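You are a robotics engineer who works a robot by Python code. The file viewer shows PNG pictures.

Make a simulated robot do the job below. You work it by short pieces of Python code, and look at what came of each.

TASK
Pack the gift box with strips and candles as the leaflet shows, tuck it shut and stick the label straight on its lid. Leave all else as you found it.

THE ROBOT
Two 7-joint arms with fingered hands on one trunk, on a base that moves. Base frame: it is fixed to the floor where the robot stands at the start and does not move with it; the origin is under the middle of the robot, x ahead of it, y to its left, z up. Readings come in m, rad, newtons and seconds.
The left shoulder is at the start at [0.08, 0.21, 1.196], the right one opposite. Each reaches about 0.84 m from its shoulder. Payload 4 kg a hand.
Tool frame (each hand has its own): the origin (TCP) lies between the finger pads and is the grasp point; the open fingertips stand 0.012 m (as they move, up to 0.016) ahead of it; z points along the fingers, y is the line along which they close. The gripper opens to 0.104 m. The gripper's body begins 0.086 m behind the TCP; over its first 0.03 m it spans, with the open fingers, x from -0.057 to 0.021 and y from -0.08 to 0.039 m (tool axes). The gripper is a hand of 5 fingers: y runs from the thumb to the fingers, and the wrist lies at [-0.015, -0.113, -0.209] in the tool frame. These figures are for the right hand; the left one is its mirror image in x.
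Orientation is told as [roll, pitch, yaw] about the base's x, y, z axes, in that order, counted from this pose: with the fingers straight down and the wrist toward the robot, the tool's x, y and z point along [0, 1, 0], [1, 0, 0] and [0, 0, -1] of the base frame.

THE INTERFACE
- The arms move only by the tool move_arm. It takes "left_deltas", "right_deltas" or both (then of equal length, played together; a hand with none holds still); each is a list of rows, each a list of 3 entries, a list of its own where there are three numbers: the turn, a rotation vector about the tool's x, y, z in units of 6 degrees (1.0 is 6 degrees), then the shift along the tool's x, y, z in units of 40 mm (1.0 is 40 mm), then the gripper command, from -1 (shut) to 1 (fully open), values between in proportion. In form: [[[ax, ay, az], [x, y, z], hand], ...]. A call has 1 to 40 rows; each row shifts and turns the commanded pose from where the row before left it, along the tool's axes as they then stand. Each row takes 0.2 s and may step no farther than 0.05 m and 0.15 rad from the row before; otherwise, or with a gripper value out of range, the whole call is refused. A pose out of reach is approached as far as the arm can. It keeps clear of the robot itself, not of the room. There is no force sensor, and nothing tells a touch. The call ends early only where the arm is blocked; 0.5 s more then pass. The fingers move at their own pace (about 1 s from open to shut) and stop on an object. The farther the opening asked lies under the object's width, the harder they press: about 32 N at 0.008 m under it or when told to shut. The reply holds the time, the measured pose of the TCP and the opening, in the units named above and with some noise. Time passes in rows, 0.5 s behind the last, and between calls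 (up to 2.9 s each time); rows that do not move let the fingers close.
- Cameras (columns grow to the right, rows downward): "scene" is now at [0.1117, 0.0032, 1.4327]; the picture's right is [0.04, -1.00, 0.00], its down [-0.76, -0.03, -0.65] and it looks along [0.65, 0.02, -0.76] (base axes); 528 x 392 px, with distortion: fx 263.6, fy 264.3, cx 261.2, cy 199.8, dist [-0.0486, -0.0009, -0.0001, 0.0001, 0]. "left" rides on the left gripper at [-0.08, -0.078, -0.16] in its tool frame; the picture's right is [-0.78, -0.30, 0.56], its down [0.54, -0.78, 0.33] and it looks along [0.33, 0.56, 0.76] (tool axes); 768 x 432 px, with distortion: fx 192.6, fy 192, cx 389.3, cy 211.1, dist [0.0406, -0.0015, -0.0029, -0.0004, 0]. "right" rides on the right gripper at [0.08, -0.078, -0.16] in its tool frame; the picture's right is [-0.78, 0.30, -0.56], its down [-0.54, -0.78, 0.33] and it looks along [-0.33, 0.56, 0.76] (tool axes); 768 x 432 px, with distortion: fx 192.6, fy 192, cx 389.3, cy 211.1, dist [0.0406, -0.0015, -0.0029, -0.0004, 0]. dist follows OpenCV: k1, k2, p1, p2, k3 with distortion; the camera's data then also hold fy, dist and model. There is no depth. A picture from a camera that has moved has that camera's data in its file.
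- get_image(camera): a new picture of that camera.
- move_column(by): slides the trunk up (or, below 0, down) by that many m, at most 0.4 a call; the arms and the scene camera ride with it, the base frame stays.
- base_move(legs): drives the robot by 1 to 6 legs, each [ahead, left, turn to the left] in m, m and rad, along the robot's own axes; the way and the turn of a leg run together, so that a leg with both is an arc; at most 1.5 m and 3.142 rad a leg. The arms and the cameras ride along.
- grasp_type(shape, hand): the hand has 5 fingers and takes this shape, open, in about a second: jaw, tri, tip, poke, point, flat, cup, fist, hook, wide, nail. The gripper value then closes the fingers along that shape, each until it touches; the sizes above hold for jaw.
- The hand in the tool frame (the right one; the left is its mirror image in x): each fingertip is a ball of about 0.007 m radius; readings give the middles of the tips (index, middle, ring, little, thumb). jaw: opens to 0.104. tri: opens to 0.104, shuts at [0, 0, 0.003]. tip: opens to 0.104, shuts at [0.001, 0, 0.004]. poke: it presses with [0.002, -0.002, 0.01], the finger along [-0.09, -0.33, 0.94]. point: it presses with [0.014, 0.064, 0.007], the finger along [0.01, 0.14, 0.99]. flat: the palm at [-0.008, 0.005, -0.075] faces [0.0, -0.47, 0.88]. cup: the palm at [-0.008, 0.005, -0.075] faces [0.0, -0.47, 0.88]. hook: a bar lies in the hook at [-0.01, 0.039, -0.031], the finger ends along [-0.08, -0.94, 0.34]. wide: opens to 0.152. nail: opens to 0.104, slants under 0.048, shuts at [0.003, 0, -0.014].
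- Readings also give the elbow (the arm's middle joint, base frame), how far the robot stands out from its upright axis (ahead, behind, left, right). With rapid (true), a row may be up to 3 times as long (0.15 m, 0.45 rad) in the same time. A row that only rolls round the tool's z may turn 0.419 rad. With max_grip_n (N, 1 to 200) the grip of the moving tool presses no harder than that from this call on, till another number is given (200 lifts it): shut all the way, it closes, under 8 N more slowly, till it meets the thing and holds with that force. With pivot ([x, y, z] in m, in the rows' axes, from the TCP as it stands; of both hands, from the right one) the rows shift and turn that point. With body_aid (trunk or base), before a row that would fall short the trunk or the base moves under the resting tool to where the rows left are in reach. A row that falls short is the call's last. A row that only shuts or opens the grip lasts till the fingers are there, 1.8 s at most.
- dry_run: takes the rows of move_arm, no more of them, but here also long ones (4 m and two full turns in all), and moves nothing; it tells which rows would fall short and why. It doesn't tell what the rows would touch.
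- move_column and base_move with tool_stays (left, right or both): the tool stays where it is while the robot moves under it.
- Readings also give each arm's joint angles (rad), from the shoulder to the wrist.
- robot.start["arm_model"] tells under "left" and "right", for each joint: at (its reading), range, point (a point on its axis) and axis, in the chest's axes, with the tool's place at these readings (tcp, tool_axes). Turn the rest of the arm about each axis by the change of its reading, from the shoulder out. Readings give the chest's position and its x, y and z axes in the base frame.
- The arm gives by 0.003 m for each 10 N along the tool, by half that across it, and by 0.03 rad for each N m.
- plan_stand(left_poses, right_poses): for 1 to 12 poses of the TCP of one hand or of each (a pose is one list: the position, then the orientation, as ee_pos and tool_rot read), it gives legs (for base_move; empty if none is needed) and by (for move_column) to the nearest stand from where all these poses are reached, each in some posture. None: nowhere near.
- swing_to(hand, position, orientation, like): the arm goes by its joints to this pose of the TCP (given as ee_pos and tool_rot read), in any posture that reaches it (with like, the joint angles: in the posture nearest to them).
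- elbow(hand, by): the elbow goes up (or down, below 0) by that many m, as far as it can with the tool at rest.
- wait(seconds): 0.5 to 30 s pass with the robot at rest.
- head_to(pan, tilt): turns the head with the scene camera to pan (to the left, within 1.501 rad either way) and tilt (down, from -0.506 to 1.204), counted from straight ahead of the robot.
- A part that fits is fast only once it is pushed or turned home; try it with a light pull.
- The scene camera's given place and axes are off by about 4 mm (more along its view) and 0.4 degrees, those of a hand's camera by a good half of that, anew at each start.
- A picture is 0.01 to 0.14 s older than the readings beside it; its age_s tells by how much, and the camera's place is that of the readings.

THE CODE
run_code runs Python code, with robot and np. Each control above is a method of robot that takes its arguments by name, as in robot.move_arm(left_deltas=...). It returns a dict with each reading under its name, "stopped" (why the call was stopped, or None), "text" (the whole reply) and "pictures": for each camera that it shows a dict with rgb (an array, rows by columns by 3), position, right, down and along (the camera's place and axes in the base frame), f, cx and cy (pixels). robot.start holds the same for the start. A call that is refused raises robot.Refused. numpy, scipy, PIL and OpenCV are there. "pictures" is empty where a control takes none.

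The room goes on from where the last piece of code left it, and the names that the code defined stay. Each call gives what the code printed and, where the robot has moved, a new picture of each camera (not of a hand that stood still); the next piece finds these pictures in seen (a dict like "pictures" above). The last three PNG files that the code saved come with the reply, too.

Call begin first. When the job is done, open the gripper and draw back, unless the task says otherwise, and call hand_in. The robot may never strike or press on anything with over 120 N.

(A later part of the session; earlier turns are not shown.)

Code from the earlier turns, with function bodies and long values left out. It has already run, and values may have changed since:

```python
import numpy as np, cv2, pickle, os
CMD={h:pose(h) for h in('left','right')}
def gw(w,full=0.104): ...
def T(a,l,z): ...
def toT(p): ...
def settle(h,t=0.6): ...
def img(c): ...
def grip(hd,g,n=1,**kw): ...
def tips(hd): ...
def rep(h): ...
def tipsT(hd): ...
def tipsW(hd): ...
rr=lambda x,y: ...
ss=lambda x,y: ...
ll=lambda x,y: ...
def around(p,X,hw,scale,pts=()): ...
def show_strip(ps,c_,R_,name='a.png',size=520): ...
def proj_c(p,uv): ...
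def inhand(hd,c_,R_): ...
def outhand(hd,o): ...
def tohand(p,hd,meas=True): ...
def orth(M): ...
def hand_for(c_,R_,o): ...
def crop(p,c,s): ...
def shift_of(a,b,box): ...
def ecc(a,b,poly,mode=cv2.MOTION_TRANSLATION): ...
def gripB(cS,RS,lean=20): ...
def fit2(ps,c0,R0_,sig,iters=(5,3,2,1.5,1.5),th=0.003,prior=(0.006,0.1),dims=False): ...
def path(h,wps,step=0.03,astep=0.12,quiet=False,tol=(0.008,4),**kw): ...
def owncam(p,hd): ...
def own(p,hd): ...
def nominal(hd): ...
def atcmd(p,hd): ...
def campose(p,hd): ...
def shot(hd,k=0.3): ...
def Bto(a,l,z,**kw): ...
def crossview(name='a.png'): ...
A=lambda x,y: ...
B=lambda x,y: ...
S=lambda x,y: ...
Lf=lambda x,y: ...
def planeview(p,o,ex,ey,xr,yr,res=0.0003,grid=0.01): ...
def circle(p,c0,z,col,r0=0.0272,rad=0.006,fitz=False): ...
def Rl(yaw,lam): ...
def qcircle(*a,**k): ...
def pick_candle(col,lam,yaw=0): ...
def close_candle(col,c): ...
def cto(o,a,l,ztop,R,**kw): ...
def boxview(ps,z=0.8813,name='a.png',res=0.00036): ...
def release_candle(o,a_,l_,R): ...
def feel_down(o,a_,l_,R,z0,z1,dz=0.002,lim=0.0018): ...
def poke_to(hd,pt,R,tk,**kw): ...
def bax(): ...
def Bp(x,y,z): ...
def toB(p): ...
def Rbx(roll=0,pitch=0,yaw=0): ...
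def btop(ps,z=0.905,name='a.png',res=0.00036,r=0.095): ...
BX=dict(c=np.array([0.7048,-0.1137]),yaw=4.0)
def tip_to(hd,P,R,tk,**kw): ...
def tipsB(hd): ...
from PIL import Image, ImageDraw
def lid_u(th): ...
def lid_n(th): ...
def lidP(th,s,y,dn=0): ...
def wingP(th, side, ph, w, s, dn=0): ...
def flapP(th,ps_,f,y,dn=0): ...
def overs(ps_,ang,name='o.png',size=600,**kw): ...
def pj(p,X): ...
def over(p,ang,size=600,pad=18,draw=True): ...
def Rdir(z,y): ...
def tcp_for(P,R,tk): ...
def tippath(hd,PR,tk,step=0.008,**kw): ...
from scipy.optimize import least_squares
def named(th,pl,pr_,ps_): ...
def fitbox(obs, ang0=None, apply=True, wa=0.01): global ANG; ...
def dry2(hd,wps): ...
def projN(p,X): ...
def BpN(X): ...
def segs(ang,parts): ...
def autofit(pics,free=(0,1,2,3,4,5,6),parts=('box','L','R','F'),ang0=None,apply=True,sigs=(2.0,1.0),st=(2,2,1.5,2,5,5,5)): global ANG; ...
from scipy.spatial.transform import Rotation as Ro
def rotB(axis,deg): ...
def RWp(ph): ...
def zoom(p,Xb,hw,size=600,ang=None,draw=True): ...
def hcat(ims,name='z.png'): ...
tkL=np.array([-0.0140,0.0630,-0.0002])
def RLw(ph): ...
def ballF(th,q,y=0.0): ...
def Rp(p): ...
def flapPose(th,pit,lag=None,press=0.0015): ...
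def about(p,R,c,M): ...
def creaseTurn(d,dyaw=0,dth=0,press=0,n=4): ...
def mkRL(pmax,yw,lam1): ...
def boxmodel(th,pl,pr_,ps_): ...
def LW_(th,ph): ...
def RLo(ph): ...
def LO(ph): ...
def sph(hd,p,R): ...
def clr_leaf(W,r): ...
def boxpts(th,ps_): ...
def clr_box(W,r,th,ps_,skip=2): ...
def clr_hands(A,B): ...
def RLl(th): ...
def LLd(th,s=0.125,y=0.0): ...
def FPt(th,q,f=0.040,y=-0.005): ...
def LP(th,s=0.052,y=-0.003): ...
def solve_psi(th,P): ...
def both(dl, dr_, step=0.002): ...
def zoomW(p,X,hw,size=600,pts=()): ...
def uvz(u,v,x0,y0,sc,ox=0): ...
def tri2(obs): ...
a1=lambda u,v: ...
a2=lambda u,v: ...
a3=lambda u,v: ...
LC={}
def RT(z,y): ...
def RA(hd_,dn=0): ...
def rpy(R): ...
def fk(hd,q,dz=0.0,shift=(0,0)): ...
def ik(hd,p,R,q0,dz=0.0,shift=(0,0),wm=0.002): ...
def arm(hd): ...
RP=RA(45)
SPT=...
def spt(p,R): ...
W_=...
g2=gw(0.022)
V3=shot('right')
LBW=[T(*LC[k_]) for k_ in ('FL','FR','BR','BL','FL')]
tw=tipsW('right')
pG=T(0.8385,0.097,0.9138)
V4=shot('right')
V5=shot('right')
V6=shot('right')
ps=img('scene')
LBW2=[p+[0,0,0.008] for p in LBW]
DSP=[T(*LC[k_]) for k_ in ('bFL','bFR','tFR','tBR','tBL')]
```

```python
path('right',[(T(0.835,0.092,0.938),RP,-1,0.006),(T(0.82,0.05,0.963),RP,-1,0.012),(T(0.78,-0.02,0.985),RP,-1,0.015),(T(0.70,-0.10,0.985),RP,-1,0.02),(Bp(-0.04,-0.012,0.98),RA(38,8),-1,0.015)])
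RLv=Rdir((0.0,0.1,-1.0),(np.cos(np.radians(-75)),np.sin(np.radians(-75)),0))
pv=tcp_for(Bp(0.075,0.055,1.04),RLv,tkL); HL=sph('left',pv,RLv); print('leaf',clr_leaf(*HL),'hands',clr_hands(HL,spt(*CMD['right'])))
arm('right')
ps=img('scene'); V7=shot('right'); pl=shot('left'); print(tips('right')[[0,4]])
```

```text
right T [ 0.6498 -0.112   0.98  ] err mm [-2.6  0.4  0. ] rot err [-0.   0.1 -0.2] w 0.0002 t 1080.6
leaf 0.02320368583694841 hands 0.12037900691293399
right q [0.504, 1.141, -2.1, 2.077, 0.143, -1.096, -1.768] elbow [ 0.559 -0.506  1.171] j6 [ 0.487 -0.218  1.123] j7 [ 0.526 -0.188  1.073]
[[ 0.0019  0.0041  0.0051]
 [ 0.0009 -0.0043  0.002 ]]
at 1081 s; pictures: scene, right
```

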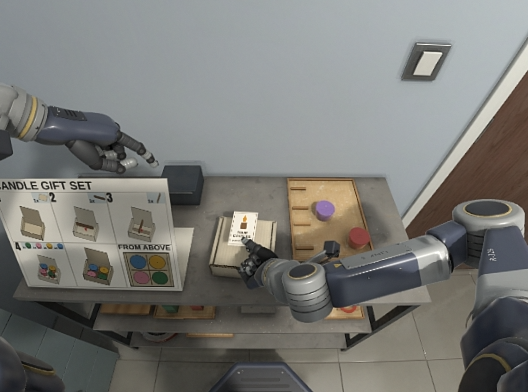

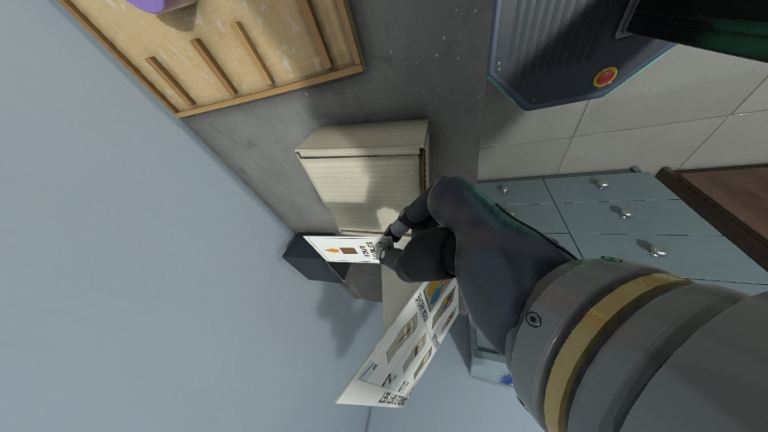

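```python
RLv=Rdir((0.0,0.18,-1.0),(np.cos(np.radians(-75)),np.sin(np.radians(-75)),0))
pv=tcp_for(Bp(0.085,0.04,1.03),RLv,tkL); HL=sph('left',pv,RLv); print('leaf',clr_leaf(*HL),'hands',clr_hands(HL,spt(*CMD['right'])))
pL,RL=CMD['left']
path('left',[(pv+[0,0,0.12],RLv,None,0.03),(pv,RLv,None,0.025)],quiet=True); print(tips('right')[[0,4]].tolist())
settle('left'); print(tips('right')[[0,4]].tolist())
ps=img('scene'); V8=shot('right'); pl=shot('left')
XL=Bp(0,0,0.975)
hcat([zoomW(pl,XL,70),zoomW(V8,XL,60),zoomW(ps,XL,35)]); Image.fromarray(pl['rgb']).save('l.png')
```

```text
leaf 0.04357757600515123 hands 0.12077104950623285
[[0.0019, 0.0041, 0.0051], [0.0009, -0.0043, 0.002]]
[[0.0019, 0.0041, 0.0051], [0.0009, -0.0043, 0.002]]
at 1084 s; pictures: scene, left, z.png, l.png
```

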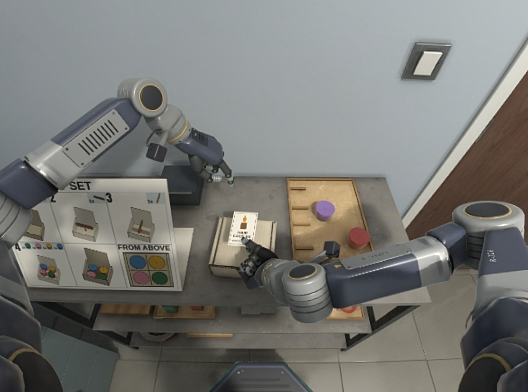

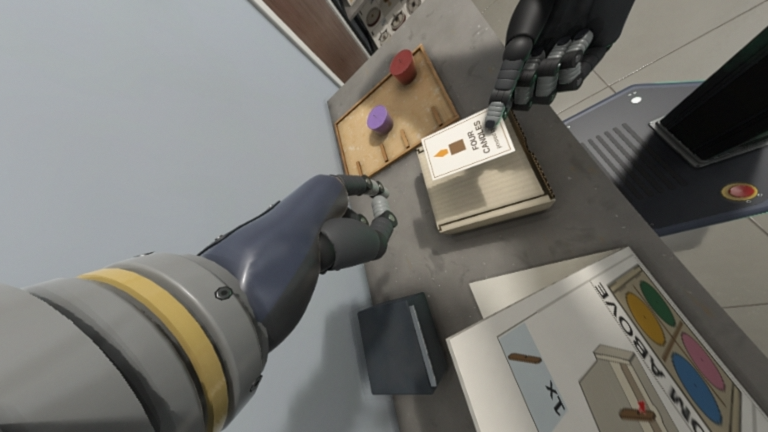

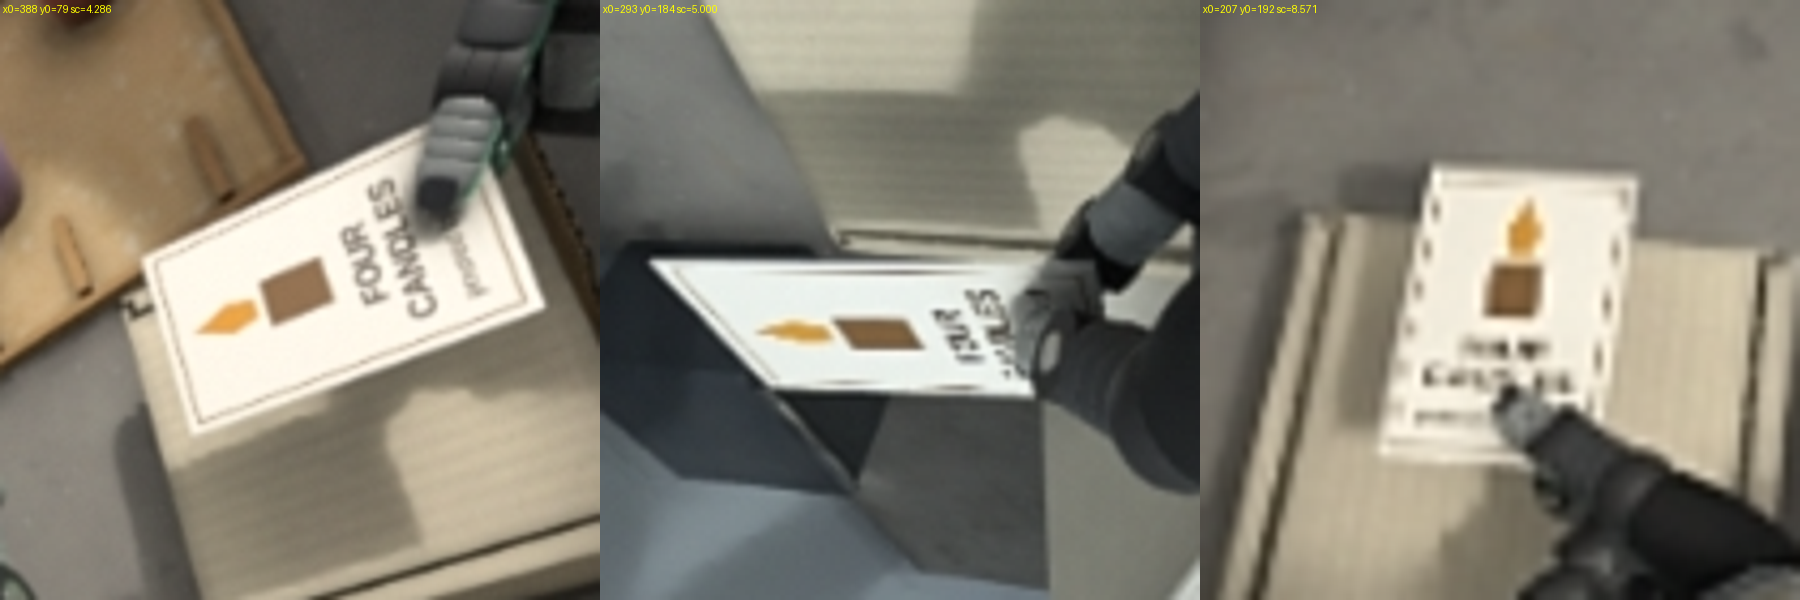

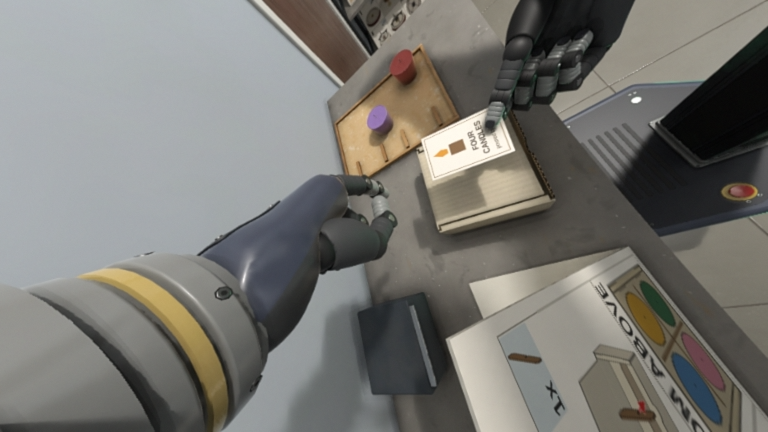

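```python
LLn,LWd=0.090,0.0605
LCs={'BR':(LLn/2,-LWd/2,0),'BL':(LLn/2,LWd/2,0),'FL':(-LLn/2,LWd/2,0),'FR':(-LLn/2,-LWd/2,0)}
def BM(): o=Bp(0,0,0); return np.column_stack([Bp(1,0,0)-o,Bp(0,1,0)-o,Bp(0,0,1)-o])
def labW(v): return Bp(*v[:3]), BM()@Ro.from_euler('xyz',v[3:],degrees=True).as_matrix()
def fitlabel(obs,v0):
    def f(v):
        c,R=labW(v); return np.concatenate([pj(p,c+R@np.array(LCs[k_]))-uvz(u,w,*z_) for p,z_,pts in obs for k_,(u,w) in pts.items()])
    so=least_squares(f,v0,x_scale=[.001,.001,.001,1,1,1]); print('label in box frame',(so.x[:3]*1000).round(1),so.x[3:].round(1),'res',so.fun.round(1)); return so.x
vL=fitlabel([(pl,(388,79,4.286,0),dict(BR=(141,259),BL=(191,436),FL=(546,307))),(V8,(293,184,5,600),dict(BR=(650,259),BL=(766,388),FR=(1097,262))),(ps,(207,192,8.571,1200),dict(BL=(1432,164),BR=(1638,175),FL=(1378,459)))],[0,0,0.98,0,0,0])
cL,RLab=labW(vL); pR,RR=CMD['right']; LIN=(RR.T@(cL-pR),RR.T@RLab); print(LIN[0], RLab.T@(pR+RR@np.array([0.001,0,0.0035])-cL))
btop([pl,V8,ps],0.9025,'top.png')
```

```text
label in box frame [ -5.   -1.8 982.8] [-4.5 -6.   0.3] res [-0.8 -0.1 -0.5  0.1 -1.7 -0.4  0.5  0.1  1.8  0.4  1.   0.   0.1 -0.1  0.1  0.  -0.2 -0.7]
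[ 0.0177 -0.0073  0.0325] [-0.0331 -0.0088 -0.0005]
at 1084 s; pictures: top.png
```

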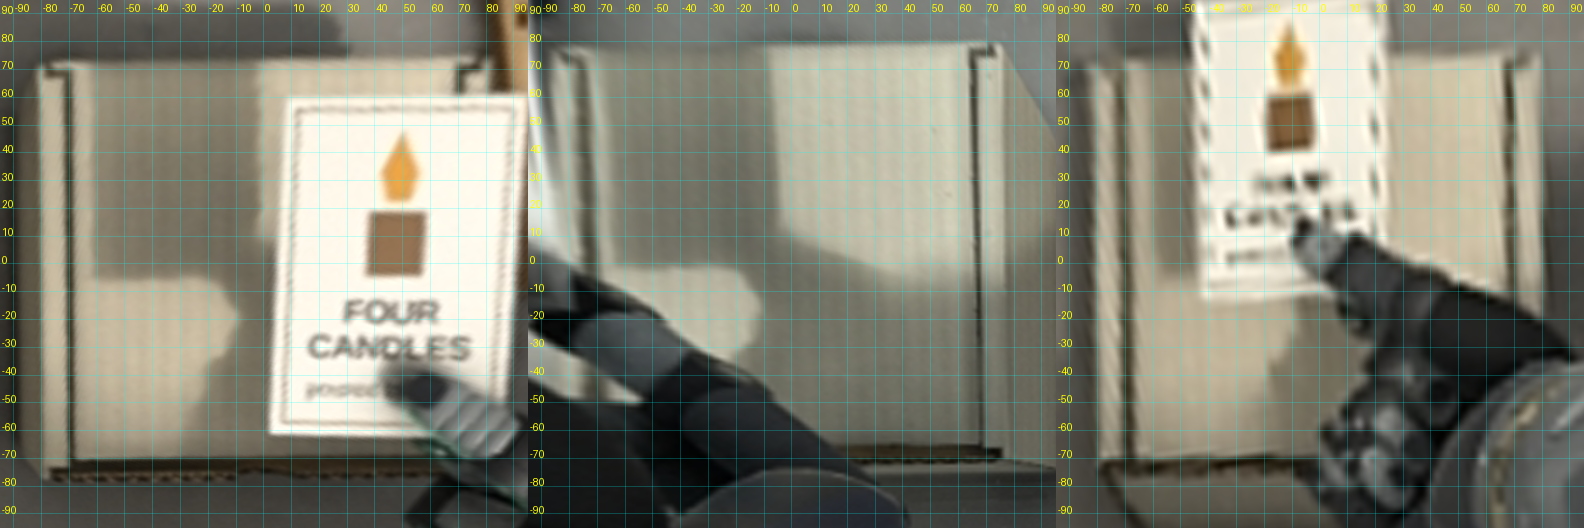

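```python
c_new=toT(Bp(0,0.002,0)); BX['c']=[c_new[0],c_new[1]]; BX['yaw']=-5.9
def zlid(x): return 0.9045-0.036*(0.071-x)
XF=0.0465
def placePose(tau,gap,dx=0,dy=0,dyaw=0,roll=0):
    Rt_=BM()@Ro.from_euler('xyz',[roll,tau,dyaw],degrees=True).as_matrix()
    c=Bp(XF+dx,dy,zlid(XF)+gap)-Rt_@np.array([LLn/2,0,0])
    R=Rt_@LIN[1].T; return c-R@LIN[0],R
for tau in (10,13,16,19):
    p,R=placePose(tau,0); HR=spt(p,R); Q=np.array([toB(w) for w in HR[0]]); cl=Q[:,2]-HR[1]-0.9035
    ins=(np.abs(Q[:,0])<0.085)&(np.abs(Q[:,1])<0.09); cl[~ins]=1; cl[0]+=0.011
    print(tau,toB(p).round(4),'min clear mm',round(cl.min()*1000,1),int(cl.argmin()),Q[cl.argmin()].round(3), 'z_tool',(BM().T@R[:,2]).round(2))
dry2('right',[placePose(16,0.03)+(0,),placePose(16,0)+(0,),(placePose(16,0)[0]+(Bp(-0.035,-0.01,0.005)-Bp(0,0,0)),placePose(16,0)[1],0)])
```

```text
10 [-0.0334 -0.0106  0.9179] min clear mm -22.3 2 [-0.07  -0.041  0.89 ] z_tool [ 0.65  0.71 -0.27]
13 [-0.0326 -0.0106  0.9221] min clear mm -16.2 2 [-0.071 -0.041  0.896] z_tool [ 0.64  0.71 -0.31]
16 [-0.0315 -0.0106  0.9262] min clear mm -10.0 2 [-0.071 -0.041  0.902] z_tool [ 0.62  0.71 -0.34]
19 [-0.0302 -0.0106  0.9303] min clear mm -3.9 2 [-0.071 -0.041  0.909] z_tool [ 0.6   0.71 -0.37]
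every row is in reach
at 1084 s; pictures: scene
```

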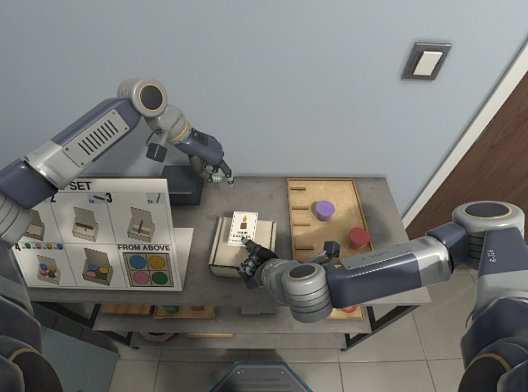

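```python
SPC=SPT.copy(); SPC[0]=[0.0015,0.0045,0.0048,0.006]; SPC[1]=[0.003,0.016,-0.010,0.008]; SPC[2]=[0.005,0.029,-0.034,0.009]; SPC[3]=[0.006,0.031,-0.058,0.010]; SPC[4]=[0.008,0.030,-0.082,0.012]
SPC[5]=[0.001,-0.0045,0.002,0.006]; SPC[6]=[0,-0.016,-0.018,0.010]
def drawS(p,S_,X,hw,size,idx):
    im=zoomW(p,X,hw,size); dr=ImageDraw.Draw(im); u0=pj(p,X); x0,y0=int(u0[0]-hw),int(u0[1]-hw); sc=size/(2*hw)
    pR,RR=CMD['right']
    for i in idx:
        c=pR+RR@S_[i,:3]; v=c-np.array(p['position']); v/=np.linalg.norm(v); e1=np.cross(v,[0,0,1]); e1/=np.linalg.norm(e1); e2=np.cross(v,e1)
        U=projN(p,np.array([c+S_[i,3]*(np.cos(a_)*e1+np.sin(a_)*e2) for a_ in np.linspace(0,2*np.pi,20)]))
        dr.line([((q[0]+0.5-x0)*sc,(q[1]+0.5-y0)*sc) for q in U],fill=(255,0,0))
    return im
pR,RR=CMD['right']; Xc=pR+RR@np.array([0,0.015,-0.04])
hcat([drawS(V8,SPC,Xc,65,750,range(7)),drawS(ps,SPC,Xc,32,750,[0,1,2,3,4,10,11,12,13,14,15])])
```

```text
at 1084 s; pictures: z.png
```

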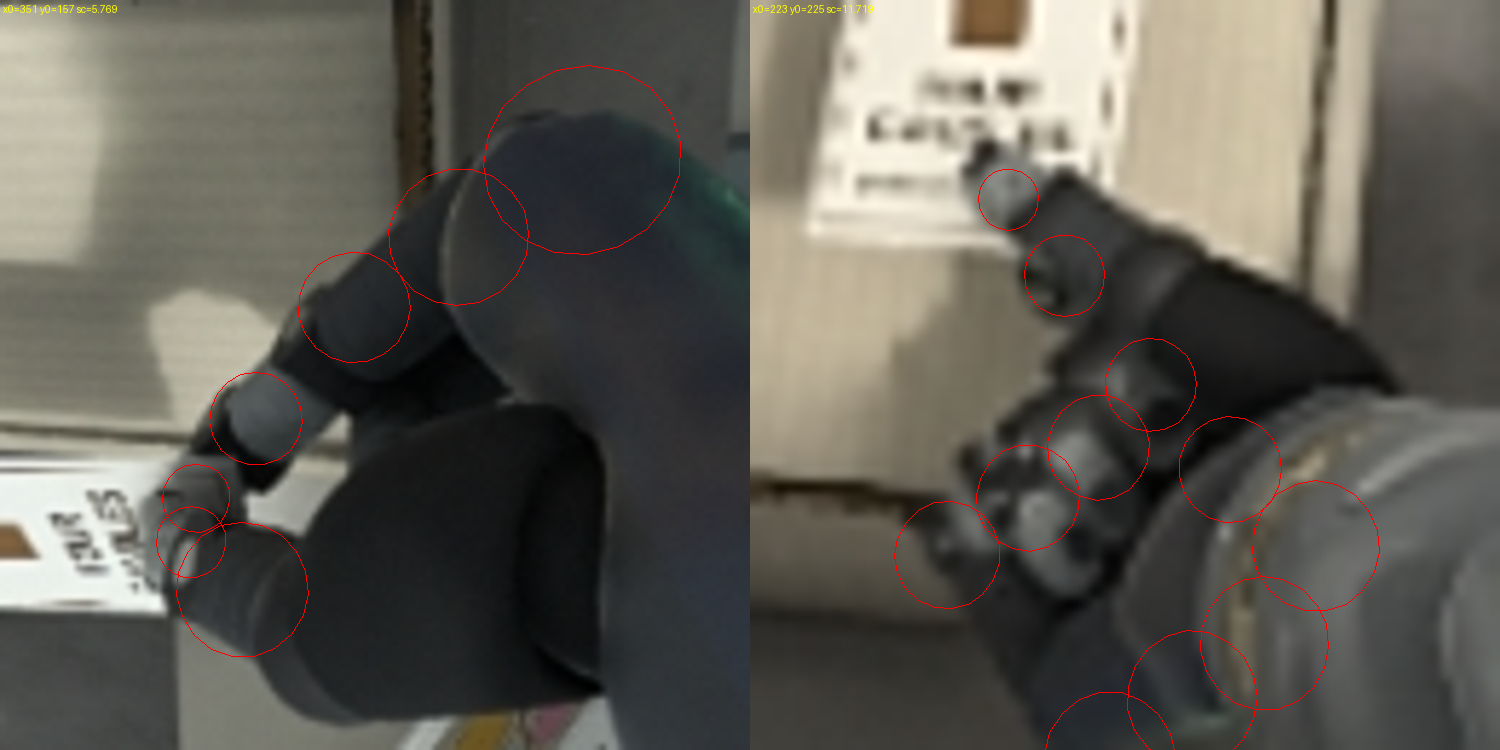

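```python
def clrs(p,R,S_=SPC):
    Q=np.array([toB(w) for w in p+S_[:,:3]@R.T]); d_=np.maximum(np.abs(Q[:,:2]-[-0.001,0])-[0.076,0.081],0); cl=np.sqrt((d_**2).sum(1)+np.maximum(Q[:,2]-0.903,0)**2)-S_[:,3]
    return round(cl.min()*1000,1),int(cl.argmin()),(cl[:5]*1000).round(0)
for tau in (16,19,22,25): print(tau,clrs(*placePose(tau,0)))
TAU=22
path('right',[placePose(TAU,0.04)+(-1,0.008),placePose(TAU,0.010)+(-1,0.006)],astep=0.06)
settle('right',1.0); print(tips('right')[[0,4]].tolist()); arm('right')
ps=img('scene'); V9=shot('right'); pl=shot('left')
def labelpoly():
    pR,RR=CMD['right']; c=pR+RR@LIN[0]; R=RR@LIN[1]; return [c+R@np.array(LCs[k_]) for k_ in ('FL','FR','BR','BL','FL')]
RIM=[Bp(x,y,0.903) for x,y in [(0.074,0.081),(0.074,-0.081),(-0.076,-0.081),(-0.076,0.081),(0.074,0.081)]]
XL=Bp(0,0,0.92)
hcat([zoomW(pl,XL,75,600,[labelpoly(),RIM]),zoomW(V9,XL,100,600,[labelpoly(),RIM]),zoomW(ps,XL,40,600,[labelpoly(),RIM])])
hcat([zoomW(pl,XL,75,600),zoomW(V9,XL,100,600),zoomW(ps,XL,40,600)],'z2.png')
```

```text
16 (np.float64(-1.5), 2, array([11.,  4., -1.,  4., 14.]))
19 (np.float64(4.3), 2, array([15.,  8.,  4., 10., 20.]))
22 (np.float64(9.9), 2, array([19., 13., 10., 17., 26.]))
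25 (np.float64(15.6), 2, array([23., 17., 16., 23., 32.]))
right T [ 0.6631 -0.1096  0.9432] err mm [-1.   1.2 -1. ] rot err [-0.  -0.1 -0. ] w 0.0002 t 1086.8
[[0.0019, 0.0041, 0.0051], [0.0009, -0.0043, 0.002]]
right q [0.55, 1.3, -2.007, 1.878, 0.958, -0.677, -2.07] elbow [ 0.564 -0.526  1.214] j6 [ 0.579 -0.238  1.13 ] j7 [ 0.592 -0.2    1.072]
at 1088 s; pictures: scene, right, z.png, z2.png
```

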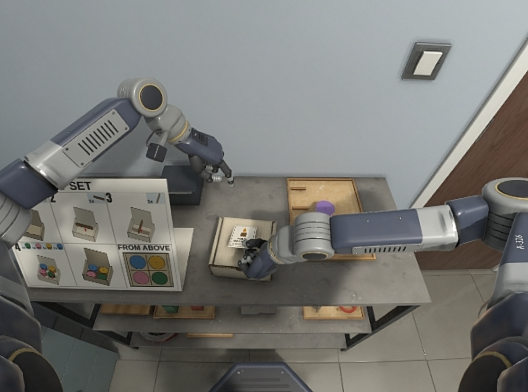

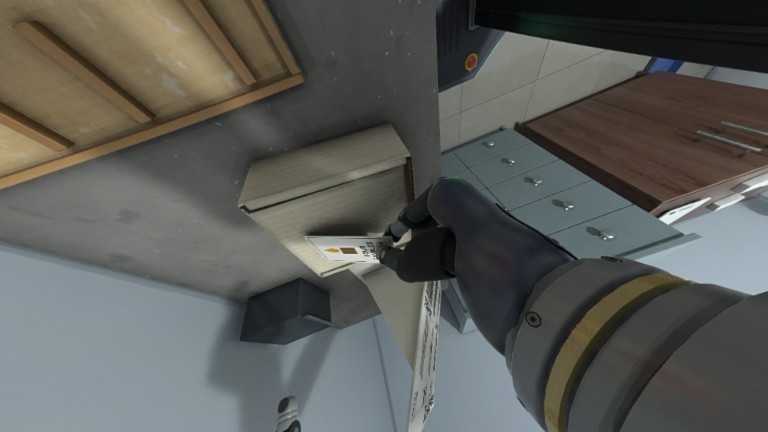

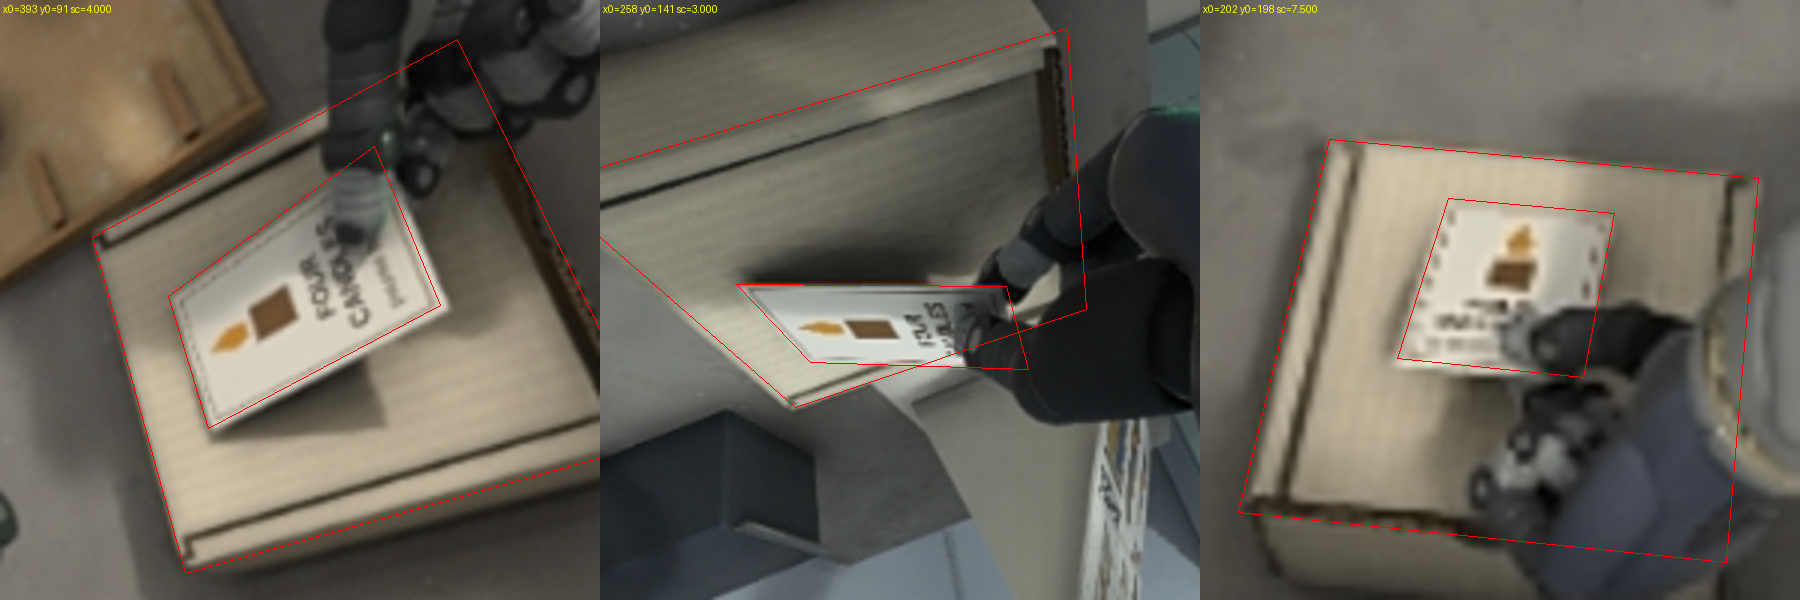

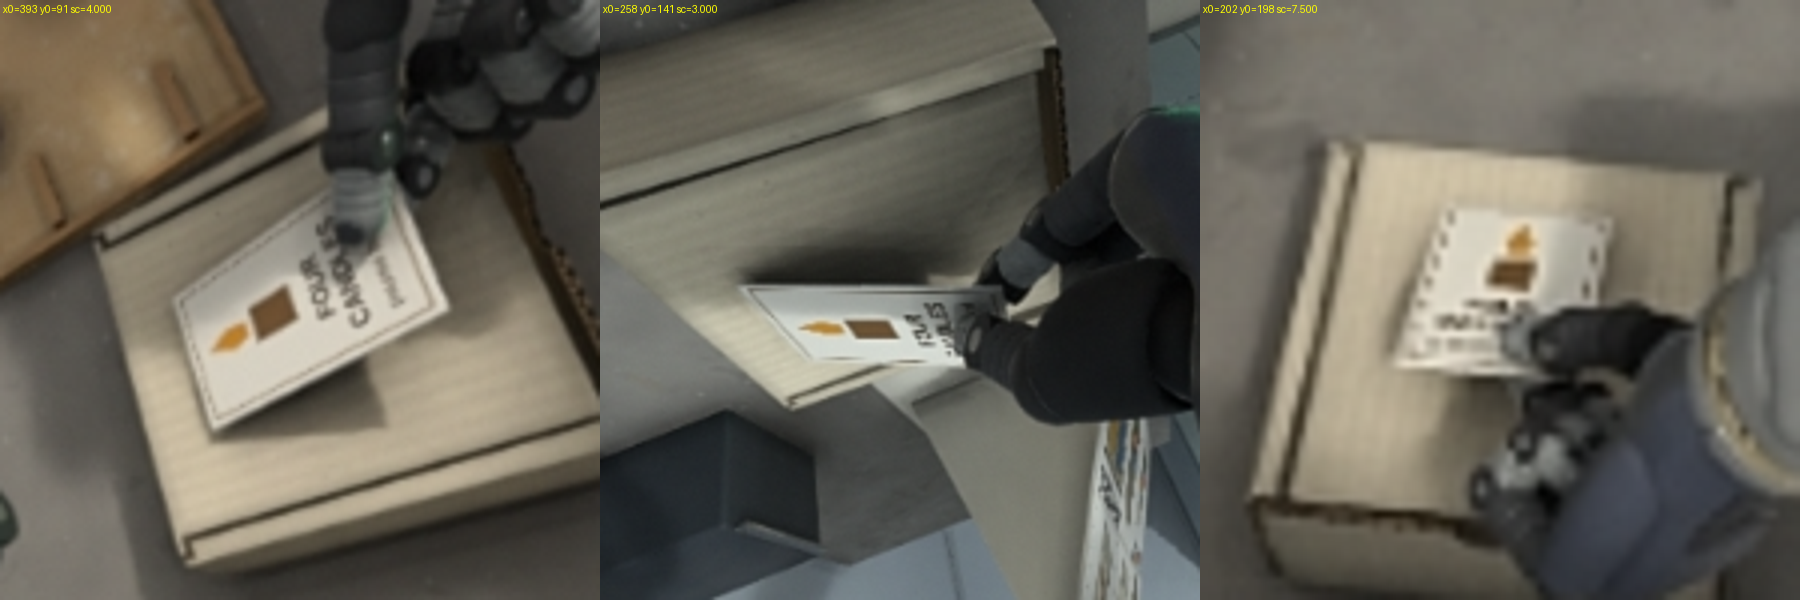

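```python
zL=(393,91,4,0); zR=(258,141,3,600); zS=(202,198,7.5,1200)
RIMc={'BL':(0.074,0.081),'BR':(0.074,-0.081),'FR':(-0.076,-0.081),'FL':(-0.076,0.081)}
obsB=[(pl,zL,dict(BR=(95,236),BL=(185,568))),(V9,zR,dict(BL=(792,410),FR=(1058,42))),(ps,zS,dict(BL=(1328,142),BR=(1760,180),FL=(1246,511)))]
def fB(v):
    M=Ro.from_euler('z',v[2],degrees=True).as_matrix()
    return np.concatenate([pj(p,Bp(*(M@np.array([RIMc[k_][0]*v[4],RIMc[k_][1]*v[5],0])+[v[0],v[1],v[3]])))-uvz(u,w,*z_) for p,z_,pts in obsB for k_,(u,w) in pts.items()])
so=least_squares(fB,[0,0,0,0.903,1,1],x_scale=[.001,.001,1,.001,.01,.01]); print(so.x.round(4),so.fun.round(1))
vL=fitlabel([(pl,zL,dict(BR=(171,298),BL=(212,434),FL=(451,311))),(V9,zR,dict(BR=(739,285),BL=(808,360),FR=(1003,288))),(ps,zS,dict(BL=(1446,205),BR=(1614,216),FL=(1393,366)))],[0,0,0.93,0,22,0])
cL,RLab=labW(vL); print({k_:toB(cL+RLab@np.array(v_)).round(4) for k_,v_ in LCs.items()})
```

```text
[ 0.0013  0.0001 -0.2102  0.9045  0.9726  0.9799] [-0.3  0.3 -0.3  0.   0.8 -0.5  0.3 -0.4  0.7 -0.4 -0.7 -0.3 -0.2 -1.4]
label in box frame [  4.6   1.3 928.6] [-2.1 21.7 -0.2] res [-0.4  0.5 -0.  -0.5 -1.4  0.4 -0.3  0.2  1.3 -0.5  1.1 -0.5 -0.1 -0.3 -0.4 -0.3  0.1 -0.2]
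{'BR': array([ 0.0467, -0.0291,  0.913 ]), 'BL': array([0.0462, 0.0314, 0.911 ]), 'FL': array([-0.0375,  0.0317,  0.9442]), 'FR': array([-0.0369, -0.0287,  0.9462])}
at 1088 s; pictures: none, as the robot has not moved
```

```python
pR,RR=CMD['right']; LIN=(RR.T@(cL-pR),RR.T@RLab)
RLf=Rdir((-0.1,0.18,-0.97),(np.cos(np.radians(-68)),np.sin(np.radians(-68)),0))
Pt=np.array([XF+0.001-0.0039,0.0,zlid(XF)+0.0091])
HL=sph('left',tcp_for(Bp(*Pt),RLf,tkL),RLf); pp=placePose(TAU,0,dx=0.001,dyaw=-0.2)
print('leaf',clr_leaf(*HL),'hands',clr_hands(HL,spt(*pp)), [ (toB(w)).round(3) for w in HL[0][[5,6]]])
path('right',[placePose(TAU,0.005,dx=0.001,dyaw=-0.2,roll=-0.4)+(-1,0.002)],astep=0.02)
tippath('left',[(Bp(*(Pt+[0.015,0.005,0.06])),RLf),(Bp(*(Pt+[0.002,0,0.02])),RLf)],tkL,step=0.012)
settle('right')
pl0=shot('left'); V10=shot('right'); ps0=img('scene')
path('right',[placePose(TAU,-0.0005,dx=0.001,dyaw=-0.2,roll=-0.4)+(-1,0.001)],astep=0.02)
settle('right')
ps=img('scene'); V11=shot('right'); pl=shot('left'); print(tips('right')[[0,4]].tolist())
XL=Bp(0.02,0,0.915)
hcat([zoomW(pl0,XL,55,450),zoomW(pl,XL,55,450),zoomW(V10,XL,55,450),zoomW(V11,XL,55,450)],'z.png')
hcat([zoomW(pl,XL,75,600,[labelpoly(),RIM]),zoomW(V11,XL,100,600,[labelpoly(),RIM]),zoomW(ps,XL,40,600,[labelpoly(),RIM])],'z2.png')
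```

```text
leaf 0.012305705963812669 hands 0.04167908135284114 [array([0.031, 0.023, 0.945]), array([0.028, 0.046, 0.964])]
right T [ 0.6647 -0.1118  0.9405] err mm [-0.5  0.4 -0.3] rot err [ 0.1 -0.1  0.1] w 0.0002 t 1089.2
left T [ 0.7379 -0.0461  0.9443] err mm [ 2.2 -1.4 -0.8] rot err [-0.   0.2 -0.2] w 0.0004 t 1092.0
right T [ 0.6646 -0.1112  0.9352] err mm [-0.6  1.  -0.1] rot err [0.  0.3 0. ] w 0.0002 t 1094.2
[[0.0019, 0.0041, 0.0051], [0.0009, -0.0043, 0.002]]
at 1095 s; pictures: scene, right, left, z.png, z2.png
```

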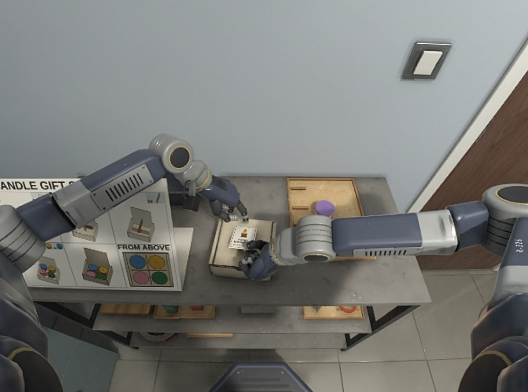

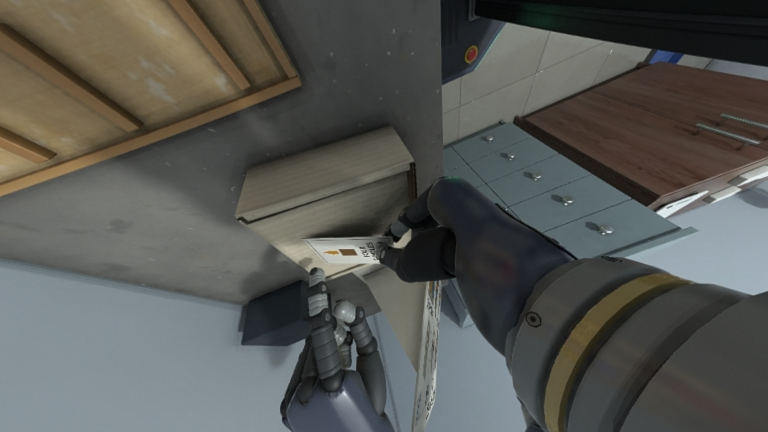

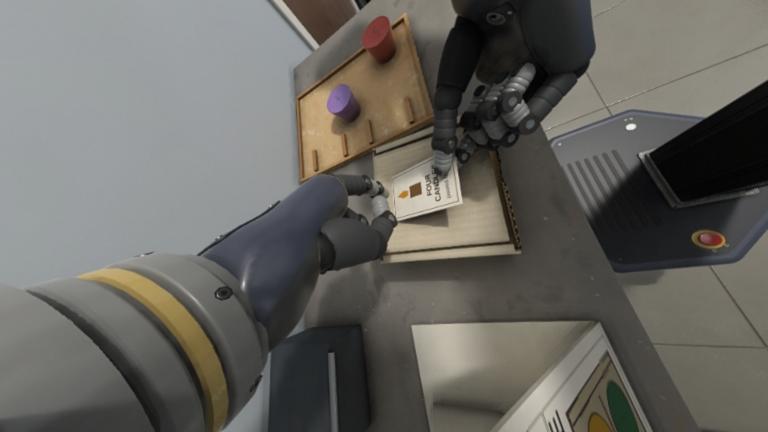

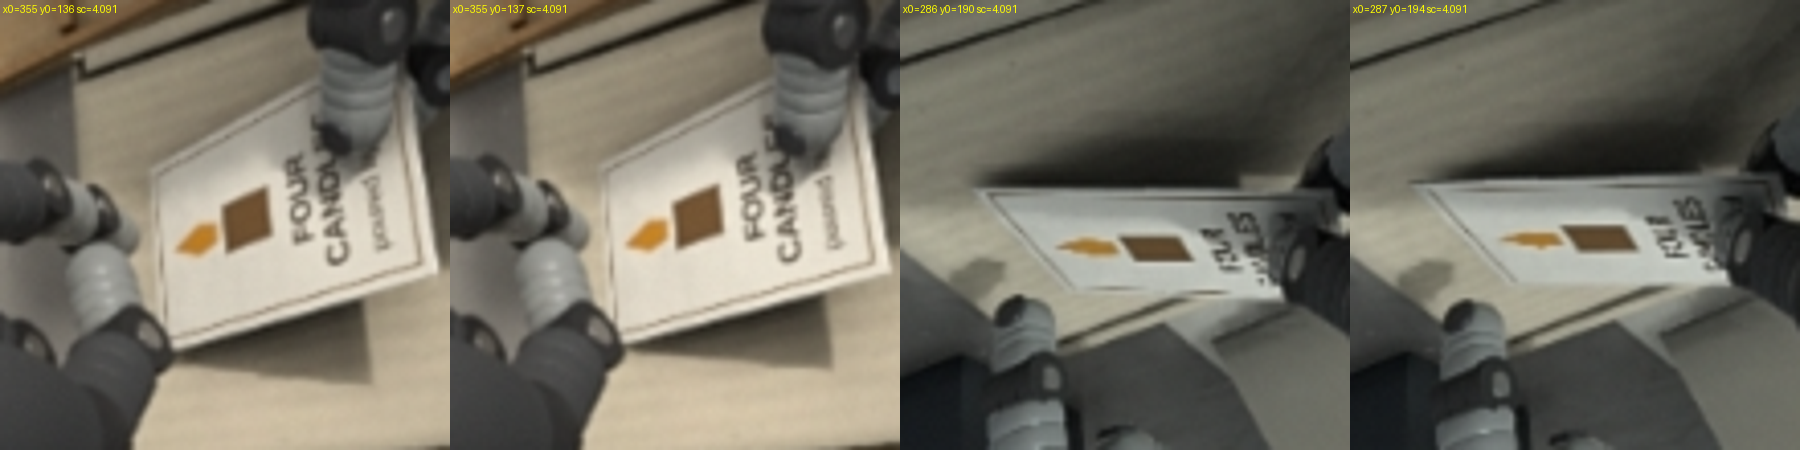

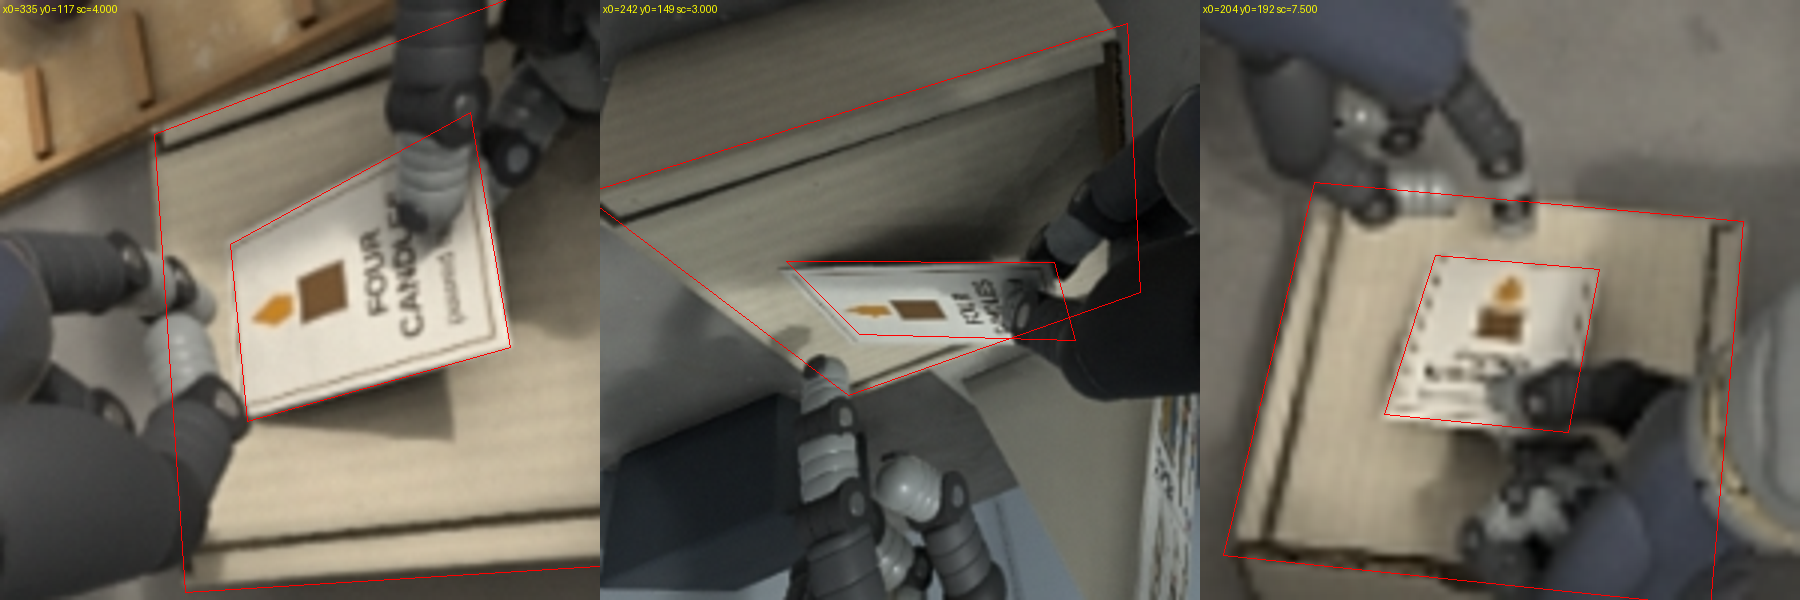

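```python
RLf=Rdir((-0.06,0.24,-0.97),(np.cos(np.radians(-66)),np.sin(np.radians(-66)),0))
xP=XF+0.001-0.0058-0.0012
HL=sph('left',tcp_for(Bp(xP,0,0.913),RLf,tkL),RLf); print('leaf',clr_leaf(*HL),'hands',clr_hands(HL,spt(*CMD['right'])))
tippath('left',[(Bp(xP,0.001,0.924),RLf)],tkL,step=0.004,astep=0.04); settle('left'); print(tipsB('left')[0].round(4))
for z_ in (0.917,0.9145,0.913,0.9118):
    tippath('left',[(Bp(xP,0.001,z_),RLf)],tkL,step=0.0015,quiet=True); zz=[]
    for i in range(2): settle('left',0.5); zz.append(tipsB('left')[0])
    tz=np.mean(zz,0); print(z_,tz.round(4))
    if tz[2]-z_>0.0013: break
ZP=z_
ps=img('scene'); V12=shot('right'); pl=shot('left'); print(tips('right')[[0,4]].tolist())
hcat([zoomW(pl,XL,75,600,[labelpoly(),RIM]),zoomW(V12,XL,70,600),zoomW(ps,XL,40,600,[labelpoly(),RIM])],'z2.png')
```

```text
leaf 0.028080379291042575 hands 0.03588671539343824
left T [ 0.7281 -0.0446  0.9387] err mm [ 0.3 -0.5 -1. ] rot err [ 0.1  0.  -0. ] w 0.0004 t 1095.8
[0.0417 0.0023 0.9244]
0.917 [0.0404 0.0025 0.917 ]
0.9145 [0.0407 0.0025 0.9159]
[[0.002, 0.0053, 0.0032], [0.0009, -0.0043, 0.002]]
at 1101 s; pictures: scene, left, z2.png
```

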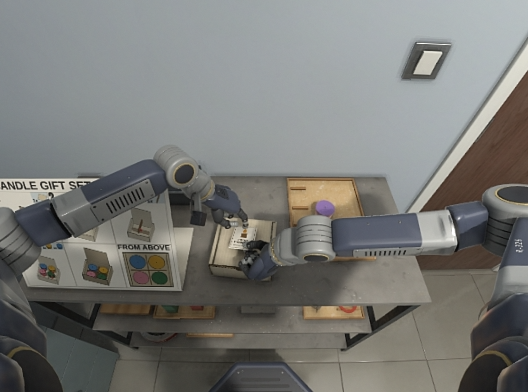

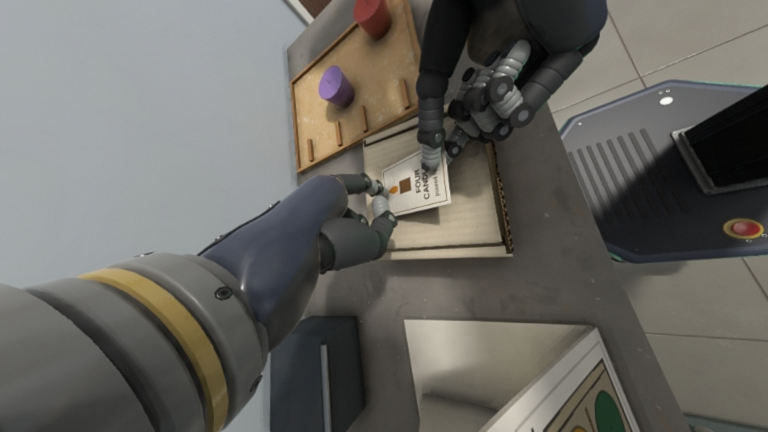

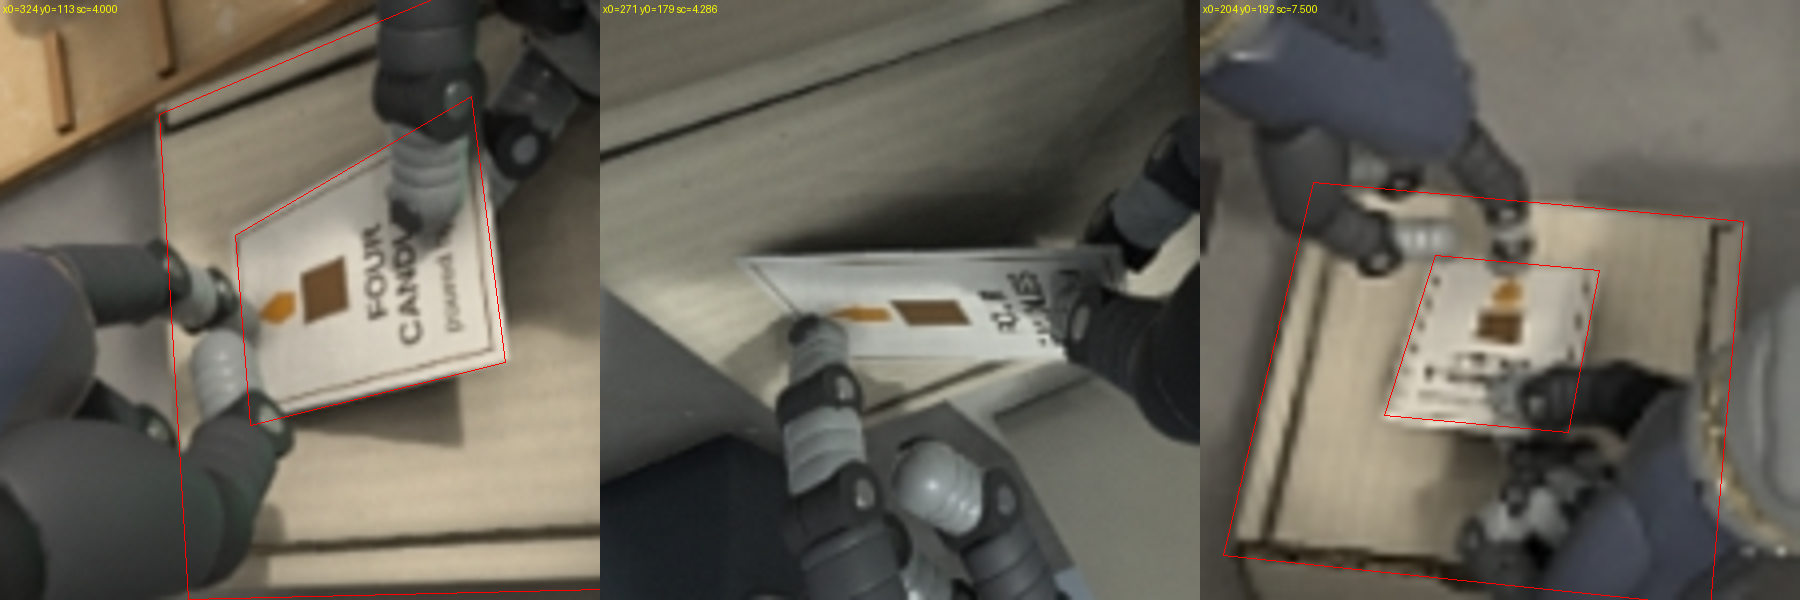

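```python
grip('right',gw(0.008),3)
tippath('left',[(Bp(xP,0.001,ZP-0.0008),RLf)],tkL,step=0.001,quiet=True)
settle('right'); print(tipsB('right')[[0,4]].round(4), tipsB('left')[0].round(4))
ps0=img('scene'); V13=shot('right'); pl0=shot('left')
pR,RR=CMD['right']; ex_=BM()@np.array([-np.cos(np.radians(17)),0,np.sin(np.radians(17))])
path('right',[(pR+0.012*ex_,RR,gw(0.008),0.002),(pR+0.026*ex_,RR,gw(0.008),0.002),(pR+0.04*ex_+[0,0,0.003],RR,gw(0.008),0.005)])
settle('right')
ps=img('scene'); V14=shot('right'); pl=shot('left'); print(tipsB('left')[0].round(4))
FLAT=[Bp(x,y,zlid(x)+0.0005) for x,y in [(0.0475,0.03),(0.0475,-0.03),(-0.0425,-0.03),(-0.0425,0.03),(0.0475,0.03)]]
hcat([zoomW(pl0,XL,75,600),zoomW(V13,XL,70,600),zoomW(ps0,XL,40,600)],'z.png')
hcat([zoomW(pl,XL,75,600,[FLAT,RIM]),zoomW(V14,XL,70,600,[FLAT]),zoomW(ps,XL,40,600,[FLAT,RIM])],'z2.png')
```

```text
[[-0.0302 -0.0097  0.9235]
 [-0.0209 -0.0104  0.9401]] [0.0407 0.0012 0.9154]
right T [ 0.6262 -0.1059  0.9506] err mm [-0.2  2.4 -0.1] rot err [-0.   0.  -0.1] w 0.0081 t 1107.1
[0.0413 0.0024 0.9141]
at 1108 s; pictures: scene, right, left, z.png, z2.png
```

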